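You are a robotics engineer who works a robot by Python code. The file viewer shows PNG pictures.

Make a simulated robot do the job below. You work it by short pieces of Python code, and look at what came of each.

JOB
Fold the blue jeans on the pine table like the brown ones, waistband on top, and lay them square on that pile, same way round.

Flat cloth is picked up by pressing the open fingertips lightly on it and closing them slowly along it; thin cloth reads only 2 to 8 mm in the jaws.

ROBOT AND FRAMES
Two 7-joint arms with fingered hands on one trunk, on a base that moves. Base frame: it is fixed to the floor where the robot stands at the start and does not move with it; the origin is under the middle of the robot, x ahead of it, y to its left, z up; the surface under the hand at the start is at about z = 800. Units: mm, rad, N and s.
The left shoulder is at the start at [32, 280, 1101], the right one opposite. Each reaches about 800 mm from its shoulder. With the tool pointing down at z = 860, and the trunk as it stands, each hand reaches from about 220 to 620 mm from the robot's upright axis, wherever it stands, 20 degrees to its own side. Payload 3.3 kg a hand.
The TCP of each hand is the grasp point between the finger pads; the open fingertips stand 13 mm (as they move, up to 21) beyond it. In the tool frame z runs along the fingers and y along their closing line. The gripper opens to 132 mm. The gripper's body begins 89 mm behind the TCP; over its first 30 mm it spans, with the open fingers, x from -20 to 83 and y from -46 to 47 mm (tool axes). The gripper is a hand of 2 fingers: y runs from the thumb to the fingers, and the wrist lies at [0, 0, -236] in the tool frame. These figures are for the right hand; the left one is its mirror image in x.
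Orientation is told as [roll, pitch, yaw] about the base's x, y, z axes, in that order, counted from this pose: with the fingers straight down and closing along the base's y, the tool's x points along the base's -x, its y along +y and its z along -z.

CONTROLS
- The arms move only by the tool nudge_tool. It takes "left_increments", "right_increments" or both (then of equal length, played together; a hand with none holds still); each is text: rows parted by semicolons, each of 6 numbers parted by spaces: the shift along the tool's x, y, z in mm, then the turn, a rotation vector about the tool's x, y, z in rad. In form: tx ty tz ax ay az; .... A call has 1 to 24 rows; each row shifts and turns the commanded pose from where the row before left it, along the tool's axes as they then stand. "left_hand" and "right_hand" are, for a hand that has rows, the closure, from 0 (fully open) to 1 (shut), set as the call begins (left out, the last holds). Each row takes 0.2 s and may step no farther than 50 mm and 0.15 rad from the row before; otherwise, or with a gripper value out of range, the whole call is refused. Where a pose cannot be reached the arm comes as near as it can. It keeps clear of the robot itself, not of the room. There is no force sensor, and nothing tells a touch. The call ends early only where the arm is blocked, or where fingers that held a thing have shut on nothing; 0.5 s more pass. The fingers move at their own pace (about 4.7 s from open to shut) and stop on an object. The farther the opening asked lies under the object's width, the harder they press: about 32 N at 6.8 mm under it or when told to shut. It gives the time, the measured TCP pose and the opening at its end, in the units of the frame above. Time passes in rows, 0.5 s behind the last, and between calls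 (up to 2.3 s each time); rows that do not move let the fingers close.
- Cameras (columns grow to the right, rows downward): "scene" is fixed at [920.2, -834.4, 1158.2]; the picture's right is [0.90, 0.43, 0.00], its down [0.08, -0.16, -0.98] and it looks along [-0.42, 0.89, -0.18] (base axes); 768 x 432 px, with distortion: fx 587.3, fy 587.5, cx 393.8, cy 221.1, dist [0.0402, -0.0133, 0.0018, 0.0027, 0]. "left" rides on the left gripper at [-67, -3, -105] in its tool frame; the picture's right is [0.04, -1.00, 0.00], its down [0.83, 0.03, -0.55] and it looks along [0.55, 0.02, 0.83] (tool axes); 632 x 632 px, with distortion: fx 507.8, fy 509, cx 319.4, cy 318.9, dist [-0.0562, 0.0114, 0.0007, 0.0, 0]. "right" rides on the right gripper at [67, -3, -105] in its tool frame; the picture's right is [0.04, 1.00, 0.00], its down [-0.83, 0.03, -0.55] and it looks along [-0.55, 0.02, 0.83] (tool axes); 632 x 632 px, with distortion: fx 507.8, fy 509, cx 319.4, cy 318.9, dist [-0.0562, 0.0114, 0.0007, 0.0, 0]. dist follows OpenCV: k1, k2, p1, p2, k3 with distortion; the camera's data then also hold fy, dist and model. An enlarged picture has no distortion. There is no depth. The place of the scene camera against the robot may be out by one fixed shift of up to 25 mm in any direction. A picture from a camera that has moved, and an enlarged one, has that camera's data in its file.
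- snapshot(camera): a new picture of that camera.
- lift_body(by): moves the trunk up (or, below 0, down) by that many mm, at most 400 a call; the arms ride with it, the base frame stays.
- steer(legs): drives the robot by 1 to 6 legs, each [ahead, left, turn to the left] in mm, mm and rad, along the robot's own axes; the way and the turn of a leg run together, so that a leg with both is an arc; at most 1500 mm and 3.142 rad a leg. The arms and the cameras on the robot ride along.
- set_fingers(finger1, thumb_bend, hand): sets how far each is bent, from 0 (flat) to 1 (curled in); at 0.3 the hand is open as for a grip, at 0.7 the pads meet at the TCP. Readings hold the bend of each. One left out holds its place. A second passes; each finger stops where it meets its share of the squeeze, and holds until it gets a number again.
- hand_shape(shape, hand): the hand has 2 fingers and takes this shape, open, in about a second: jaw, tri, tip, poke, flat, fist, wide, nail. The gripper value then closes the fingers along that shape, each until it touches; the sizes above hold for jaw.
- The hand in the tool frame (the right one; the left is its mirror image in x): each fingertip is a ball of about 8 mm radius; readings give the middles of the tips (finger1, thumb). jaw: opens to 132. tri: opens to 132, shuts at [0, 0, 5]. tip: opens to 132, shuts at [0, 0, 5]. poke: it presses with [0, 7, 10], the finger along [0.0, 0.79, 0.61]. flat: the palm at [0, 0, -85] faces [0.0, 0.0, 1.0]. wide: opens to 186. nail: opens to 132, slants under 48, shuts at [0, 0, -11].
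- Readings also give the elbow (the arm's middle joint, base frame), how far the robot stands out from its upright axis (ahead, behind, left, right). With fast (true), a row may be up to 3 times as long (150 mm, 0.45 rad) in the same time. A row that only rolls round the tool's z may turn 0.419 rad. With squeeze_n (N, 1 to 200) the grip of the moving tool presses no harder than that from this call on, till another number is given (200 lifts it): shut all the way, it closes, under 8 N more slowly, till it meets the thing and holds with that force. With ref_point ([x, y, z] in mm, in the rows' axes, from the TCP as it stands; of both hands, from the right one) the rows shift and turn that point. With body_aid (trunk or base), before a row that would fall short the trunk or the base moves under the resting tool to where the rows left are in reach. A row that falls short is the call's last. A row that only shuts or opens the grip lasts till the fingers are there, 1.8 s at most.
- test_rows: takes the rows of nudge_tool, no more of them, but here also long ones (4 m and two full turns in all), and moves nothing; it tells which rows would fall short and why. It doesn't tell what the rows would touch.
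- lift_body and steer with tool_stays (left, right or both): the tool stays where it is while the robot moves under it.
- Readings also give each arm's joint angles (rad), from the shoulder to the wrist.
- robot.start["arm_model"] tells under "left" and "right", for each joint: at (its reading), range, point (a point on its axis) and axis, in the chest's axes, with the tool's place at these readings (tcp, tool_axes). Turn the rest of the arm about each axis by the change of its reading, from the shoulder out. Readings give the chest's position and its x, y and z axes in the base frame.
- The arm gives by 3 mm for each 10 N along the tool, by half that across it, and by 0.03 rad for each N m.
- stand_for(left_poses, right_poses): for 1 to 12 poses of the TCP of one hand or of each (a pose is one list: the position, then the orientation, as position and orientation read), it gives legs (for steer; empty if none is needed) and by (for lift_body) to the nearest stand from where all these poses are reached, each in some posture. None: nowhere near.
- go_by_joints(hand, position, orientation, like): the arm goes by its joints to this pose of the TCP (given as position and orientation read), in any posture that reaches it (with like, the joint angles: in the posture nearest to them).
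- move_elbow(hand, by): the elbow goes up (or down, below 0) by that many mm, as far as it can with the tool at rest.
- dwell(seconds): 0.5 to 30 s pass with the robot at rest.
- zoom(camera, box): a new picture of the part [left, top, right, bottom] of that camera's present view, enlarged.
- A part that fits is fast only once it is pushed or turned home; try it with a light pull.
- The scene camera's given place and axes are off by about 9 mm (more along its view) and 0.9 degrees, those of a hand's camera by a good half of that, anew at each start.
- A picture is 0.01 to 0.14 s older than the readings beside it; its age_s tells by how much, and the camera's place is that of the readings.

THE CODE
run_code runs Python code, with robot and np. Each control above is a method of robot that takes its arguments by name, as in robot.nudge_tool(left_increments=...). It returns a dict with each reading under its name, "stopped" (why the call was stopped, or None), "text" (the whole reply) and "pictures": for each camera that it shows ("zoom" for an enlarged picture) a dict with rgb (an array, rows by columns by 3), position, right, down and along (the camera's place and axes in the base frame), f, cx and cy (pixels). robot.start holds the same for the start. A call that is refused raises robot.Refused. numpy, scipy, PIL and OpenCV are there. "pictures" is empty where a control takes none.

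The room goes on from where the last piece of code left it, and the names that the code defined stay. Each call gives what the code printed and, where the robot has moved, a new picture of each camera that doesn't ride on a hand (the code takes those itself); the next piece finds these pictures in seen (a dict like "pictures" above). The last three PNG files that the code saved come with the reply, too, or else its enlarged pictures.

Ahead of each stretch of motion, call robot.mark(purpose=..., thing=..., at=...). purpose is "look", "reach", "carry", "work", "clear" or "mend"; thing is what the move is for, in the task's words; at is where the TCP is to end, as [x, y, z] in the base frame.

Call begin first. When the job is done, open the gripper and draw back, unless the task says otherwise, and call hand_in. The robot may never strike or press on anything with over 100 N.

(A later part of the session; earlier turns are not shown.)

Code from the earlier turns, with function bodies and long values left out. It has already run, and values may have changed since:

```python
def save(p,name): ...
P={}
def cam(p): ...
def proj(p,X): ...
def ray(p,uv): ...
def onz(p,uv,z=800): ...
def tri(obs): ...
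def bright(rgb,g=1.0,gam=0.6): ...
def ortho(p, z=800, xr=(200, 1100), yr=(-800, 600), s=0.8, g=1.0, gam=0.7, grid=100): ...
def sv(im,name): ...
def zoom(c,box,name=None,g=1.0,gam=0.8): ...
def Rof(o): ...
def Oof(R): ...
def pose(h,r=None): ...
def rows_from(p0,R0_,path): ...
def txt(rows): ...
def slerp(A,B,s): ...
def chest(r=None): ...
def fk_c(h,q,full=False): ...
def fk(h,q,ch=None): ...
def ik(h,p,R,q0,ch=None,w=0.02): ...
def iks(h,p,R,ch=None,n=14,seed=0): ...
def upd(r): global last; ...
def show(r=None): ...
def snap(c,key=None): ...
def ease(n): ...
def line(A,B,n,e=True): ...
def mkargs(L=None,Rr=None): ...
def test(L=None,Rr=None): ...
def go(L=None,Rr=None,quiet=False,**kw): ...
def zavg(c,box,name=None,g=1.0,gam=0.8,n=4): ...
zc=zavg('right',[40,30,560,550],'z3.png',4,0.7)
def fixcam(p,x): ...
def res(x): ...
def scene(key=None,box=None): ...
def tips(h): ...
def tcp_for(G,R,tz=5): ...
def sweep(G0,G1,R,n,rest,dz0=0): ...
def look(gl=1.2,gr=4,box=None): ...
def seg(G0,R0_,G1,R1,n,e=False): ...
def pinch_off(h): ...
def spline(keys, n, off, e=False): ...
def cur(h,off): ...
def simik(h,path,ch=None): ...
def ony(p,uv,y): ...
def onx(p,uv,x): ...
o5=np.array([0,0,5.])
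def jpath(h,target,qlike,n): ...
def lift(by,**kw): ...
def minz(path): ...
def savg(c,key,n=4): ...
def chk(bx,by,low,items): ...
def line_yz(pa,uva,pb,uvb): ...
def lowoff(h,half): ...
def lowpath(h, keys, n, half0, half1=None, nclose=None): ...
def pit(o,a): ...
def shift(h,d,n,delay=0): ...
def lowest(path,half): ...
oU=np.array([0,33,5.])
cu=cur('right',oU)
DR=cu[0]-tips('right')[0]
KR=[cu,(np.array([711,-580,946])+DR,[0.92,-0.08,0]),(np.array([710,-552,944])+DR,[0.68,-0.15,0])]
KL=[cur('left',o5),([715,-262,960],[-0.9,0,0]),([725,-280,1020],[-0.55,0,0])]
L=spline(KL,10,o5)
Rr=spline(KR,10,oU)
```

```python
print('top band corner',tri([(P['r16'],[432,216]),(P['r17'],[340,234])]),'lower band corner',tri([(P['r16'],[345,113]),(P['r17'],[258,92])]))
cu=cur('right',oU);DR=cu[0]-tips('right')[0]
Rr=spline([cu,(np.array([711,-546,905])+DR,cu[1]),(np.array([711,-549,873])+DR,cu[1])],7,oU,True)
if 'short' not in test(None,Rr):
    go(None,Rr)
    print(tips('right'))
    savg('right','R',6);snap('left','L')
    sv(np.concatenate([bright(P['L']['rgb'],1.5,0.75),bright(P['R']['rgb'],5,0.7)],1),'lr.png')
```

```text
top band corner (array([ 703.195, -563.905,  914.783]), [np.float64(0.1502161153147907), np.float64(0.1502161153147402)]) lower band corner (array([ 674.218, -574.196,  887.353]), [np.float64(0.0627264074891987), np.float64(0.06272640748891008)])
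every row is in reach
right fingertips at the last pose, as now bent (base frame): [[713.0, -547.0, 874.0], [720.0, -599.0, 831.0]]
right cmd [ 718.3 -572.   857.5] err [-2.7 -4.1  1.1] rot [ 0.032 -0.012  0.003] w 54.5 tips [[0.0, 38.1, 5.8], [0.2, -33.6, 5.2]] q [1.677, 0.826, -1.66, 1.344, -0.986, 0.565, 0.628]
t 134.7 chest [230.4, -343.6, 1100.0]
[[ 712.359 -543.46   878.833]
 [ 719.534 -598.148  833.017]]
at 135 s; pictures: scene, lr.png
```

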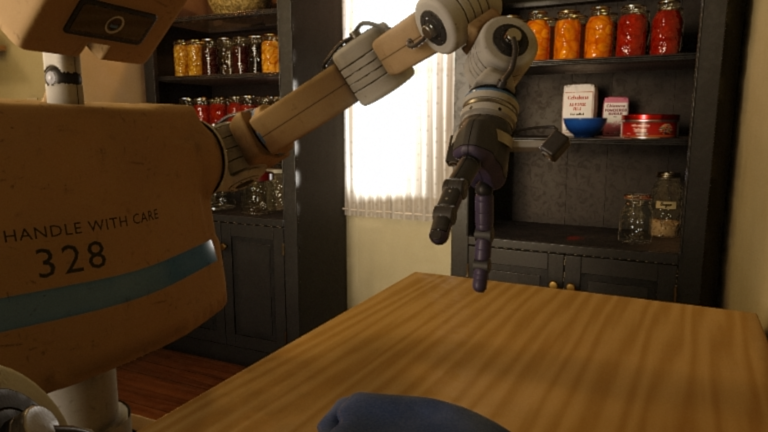

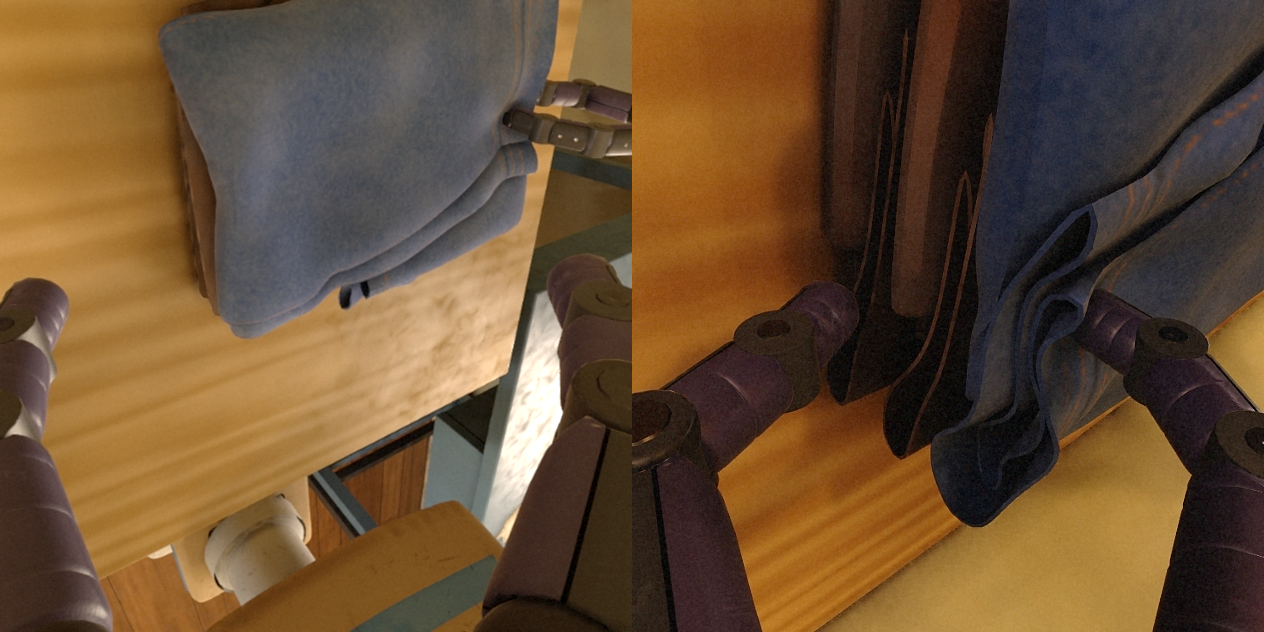

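```python
c5=cur('right',o5)
KR=[c5,(c5[0]+[0,-6,65],c5[1]),([680,-560,985],[0.5,-0.12,0]),([620,-505,1010],[0.3,-0.05,0])]
Rr=spline(KR,14,o5)
if 'short' not in test(None,Rr):
    robot.mark(purpose='clear',thing='folded blue jeans on the pile',at=[620,-505,1015])
    go(None,Rr,right_hand=0)
    savg('right','r18',6);snap('left','l18')
    sv(np.concatenate([bright(P['l18']['rgb'],1.5,0.75),bright(P['r18']['rgb'],3.5,0.7)],1),'lr.png')
    sv(ortho(P['r18'],z=875,g=3.5,xr=(560,860),yr=(-640,-260),s=2.5,grid=20),'o_r.png')
```

```text
every row is in reach
right fingertips at the last pose, as now bent (base frame): [[614.0, -475.0, 1020.0], [616.0, -544.0, 998.0]]
right cmd [ 619.8 -506.5 1014.8] err [-5.5 -6.1 -0.4] rot [ 0.021 -0.011  0.003] w 131.2 tips [[-0.5, 75.2, 5.3], [-0.3, -73.5, 3.9]] q [2.375, 0.583, -1.845, 1.77, -1.218, 0.682, 1.318]
t 138.8 chest [230.8, -343.0, 1099.1]
at 139 s; pictures: scene, lr.png, o_r.png
```

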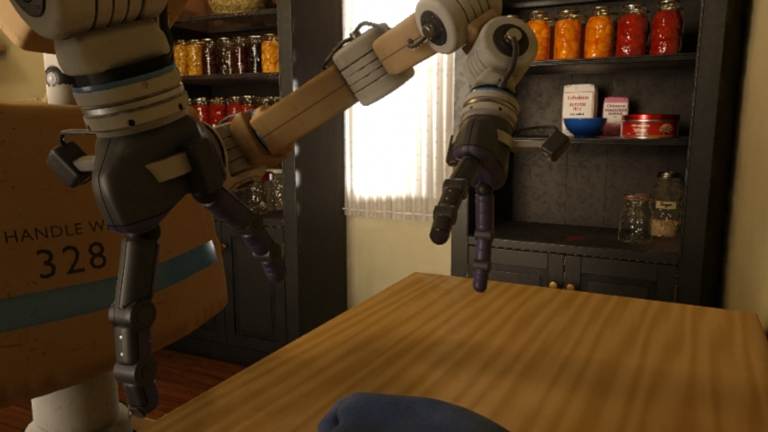

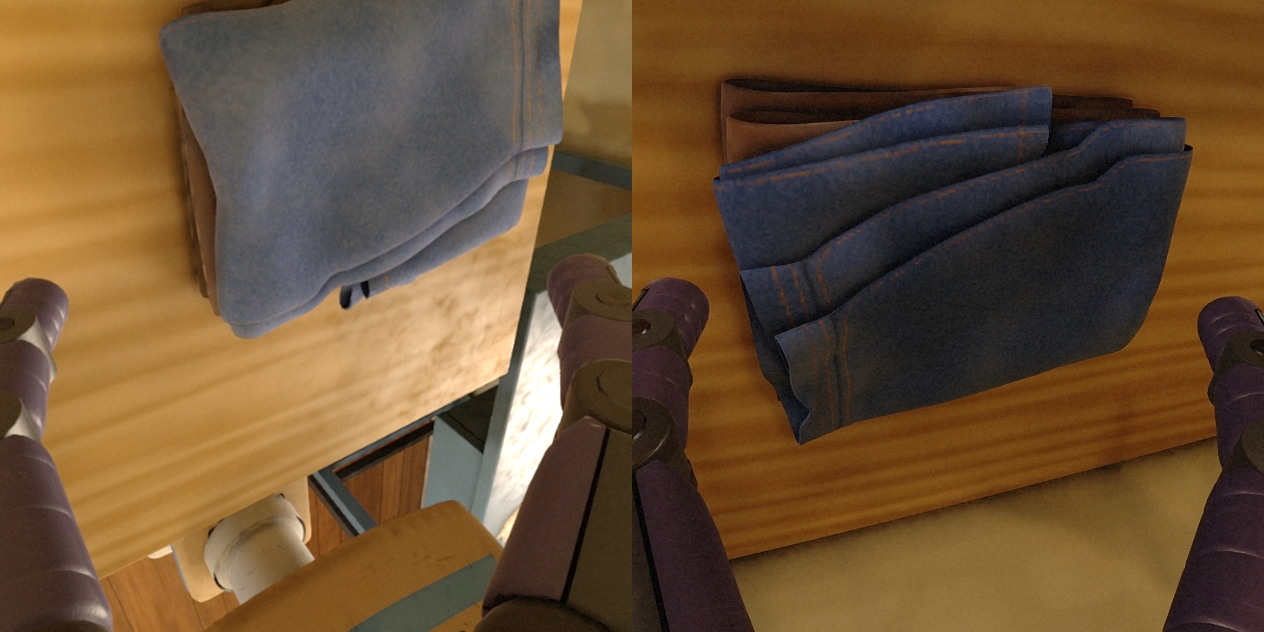

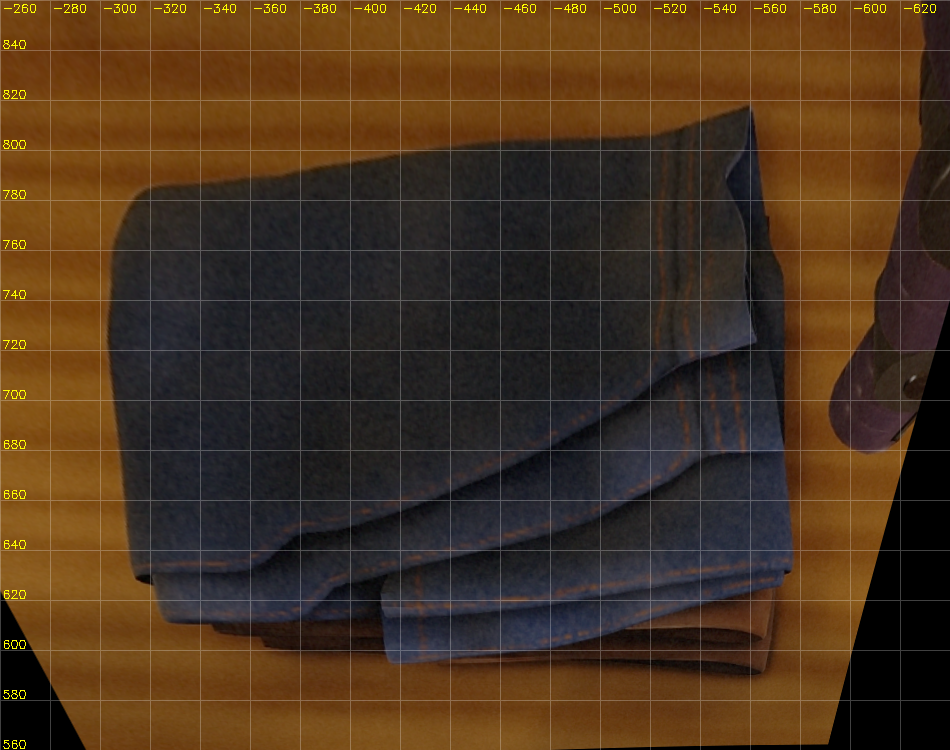

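```python
print('top band corner',tri([(P['r18'],[144,335]),(P['l18'],[561,138])]))
print('waist fold near corner',tri([(P['r18'],[556,148]),(P['l18'],[226,320])]))
print('hem fold near corner',tri([(P['r18'],[83,180]),(P['l18'],[518,222])]))
print('brown near corners now',onz(P['r18'],[[96,117],[526,111]],837).round(),'before',onz(zc,np.array([[62,190],[882,285]])/1.5,837).round())
print('blue far edge',onz(P['r18'],[[168,443],[495,348]],878).round())
print(tips('left').round(),tips('right').round())
zavg('right',[60,30,580,480],'r.png',3.5,0.7)
```

```text
top band corner (array([ 700.069, -557.568,  898.274]), [np.float64(4.768756383397176), np.float64(4.768756383396982)])
waist fold near corner (array([ 628.82 , -309.668,  869.515]), [np.float64(2.8042167328093517), np.float64(2.8042167328093153)])
hem fold near corner (array([ 628.093, -571.049,  866.641]), [np.float64(8.541545794018626), np.float64(8.54154579401847)])
brown near corners now [[ 615. -568.  837.]
 [ 618. -314.  837.]] before [[ 615. -565.  837.]
 [ 618. -315.  837.]]
blue far edge [[ 813. -559.  878.]
 [ 781. -315.  878.]]
[[ 722. -224.  981.]
 [ 721. -353. 1059.]] [[ 614. -440. 1033.]
 [ 616. -581.  988.]]
at 139 s; pictures: r.png
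```

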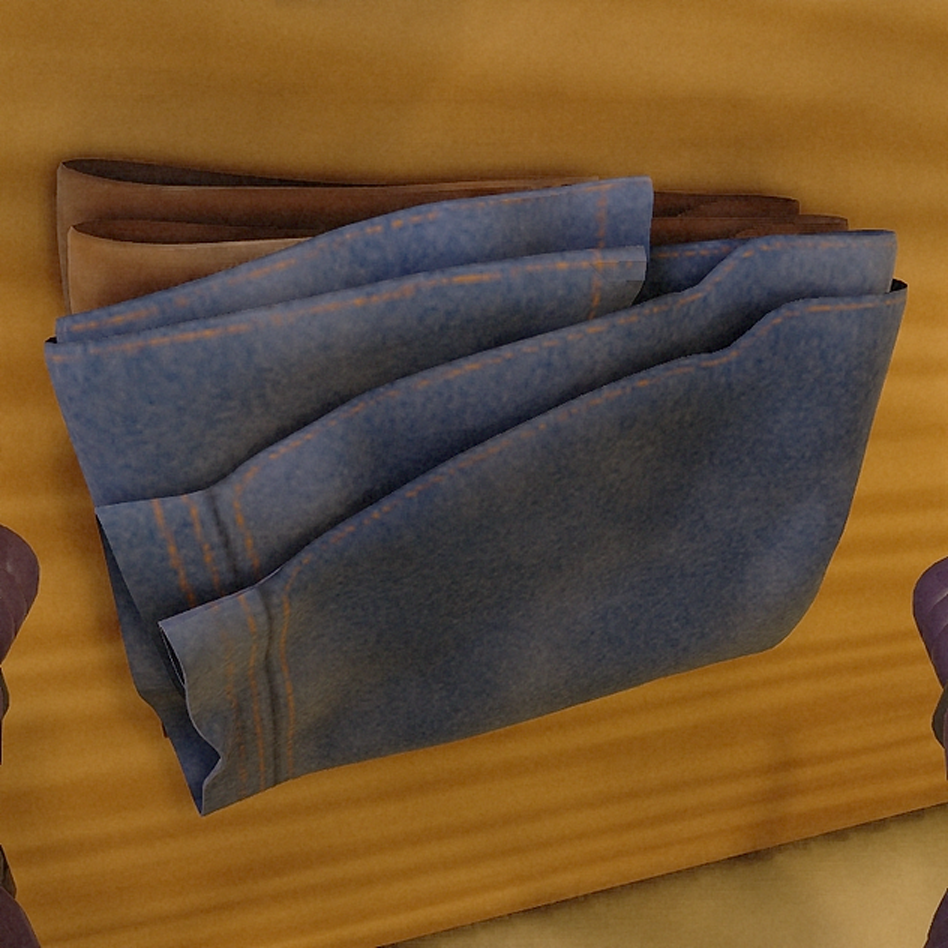

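Request:
hand_in()

```text
Handed in.
```

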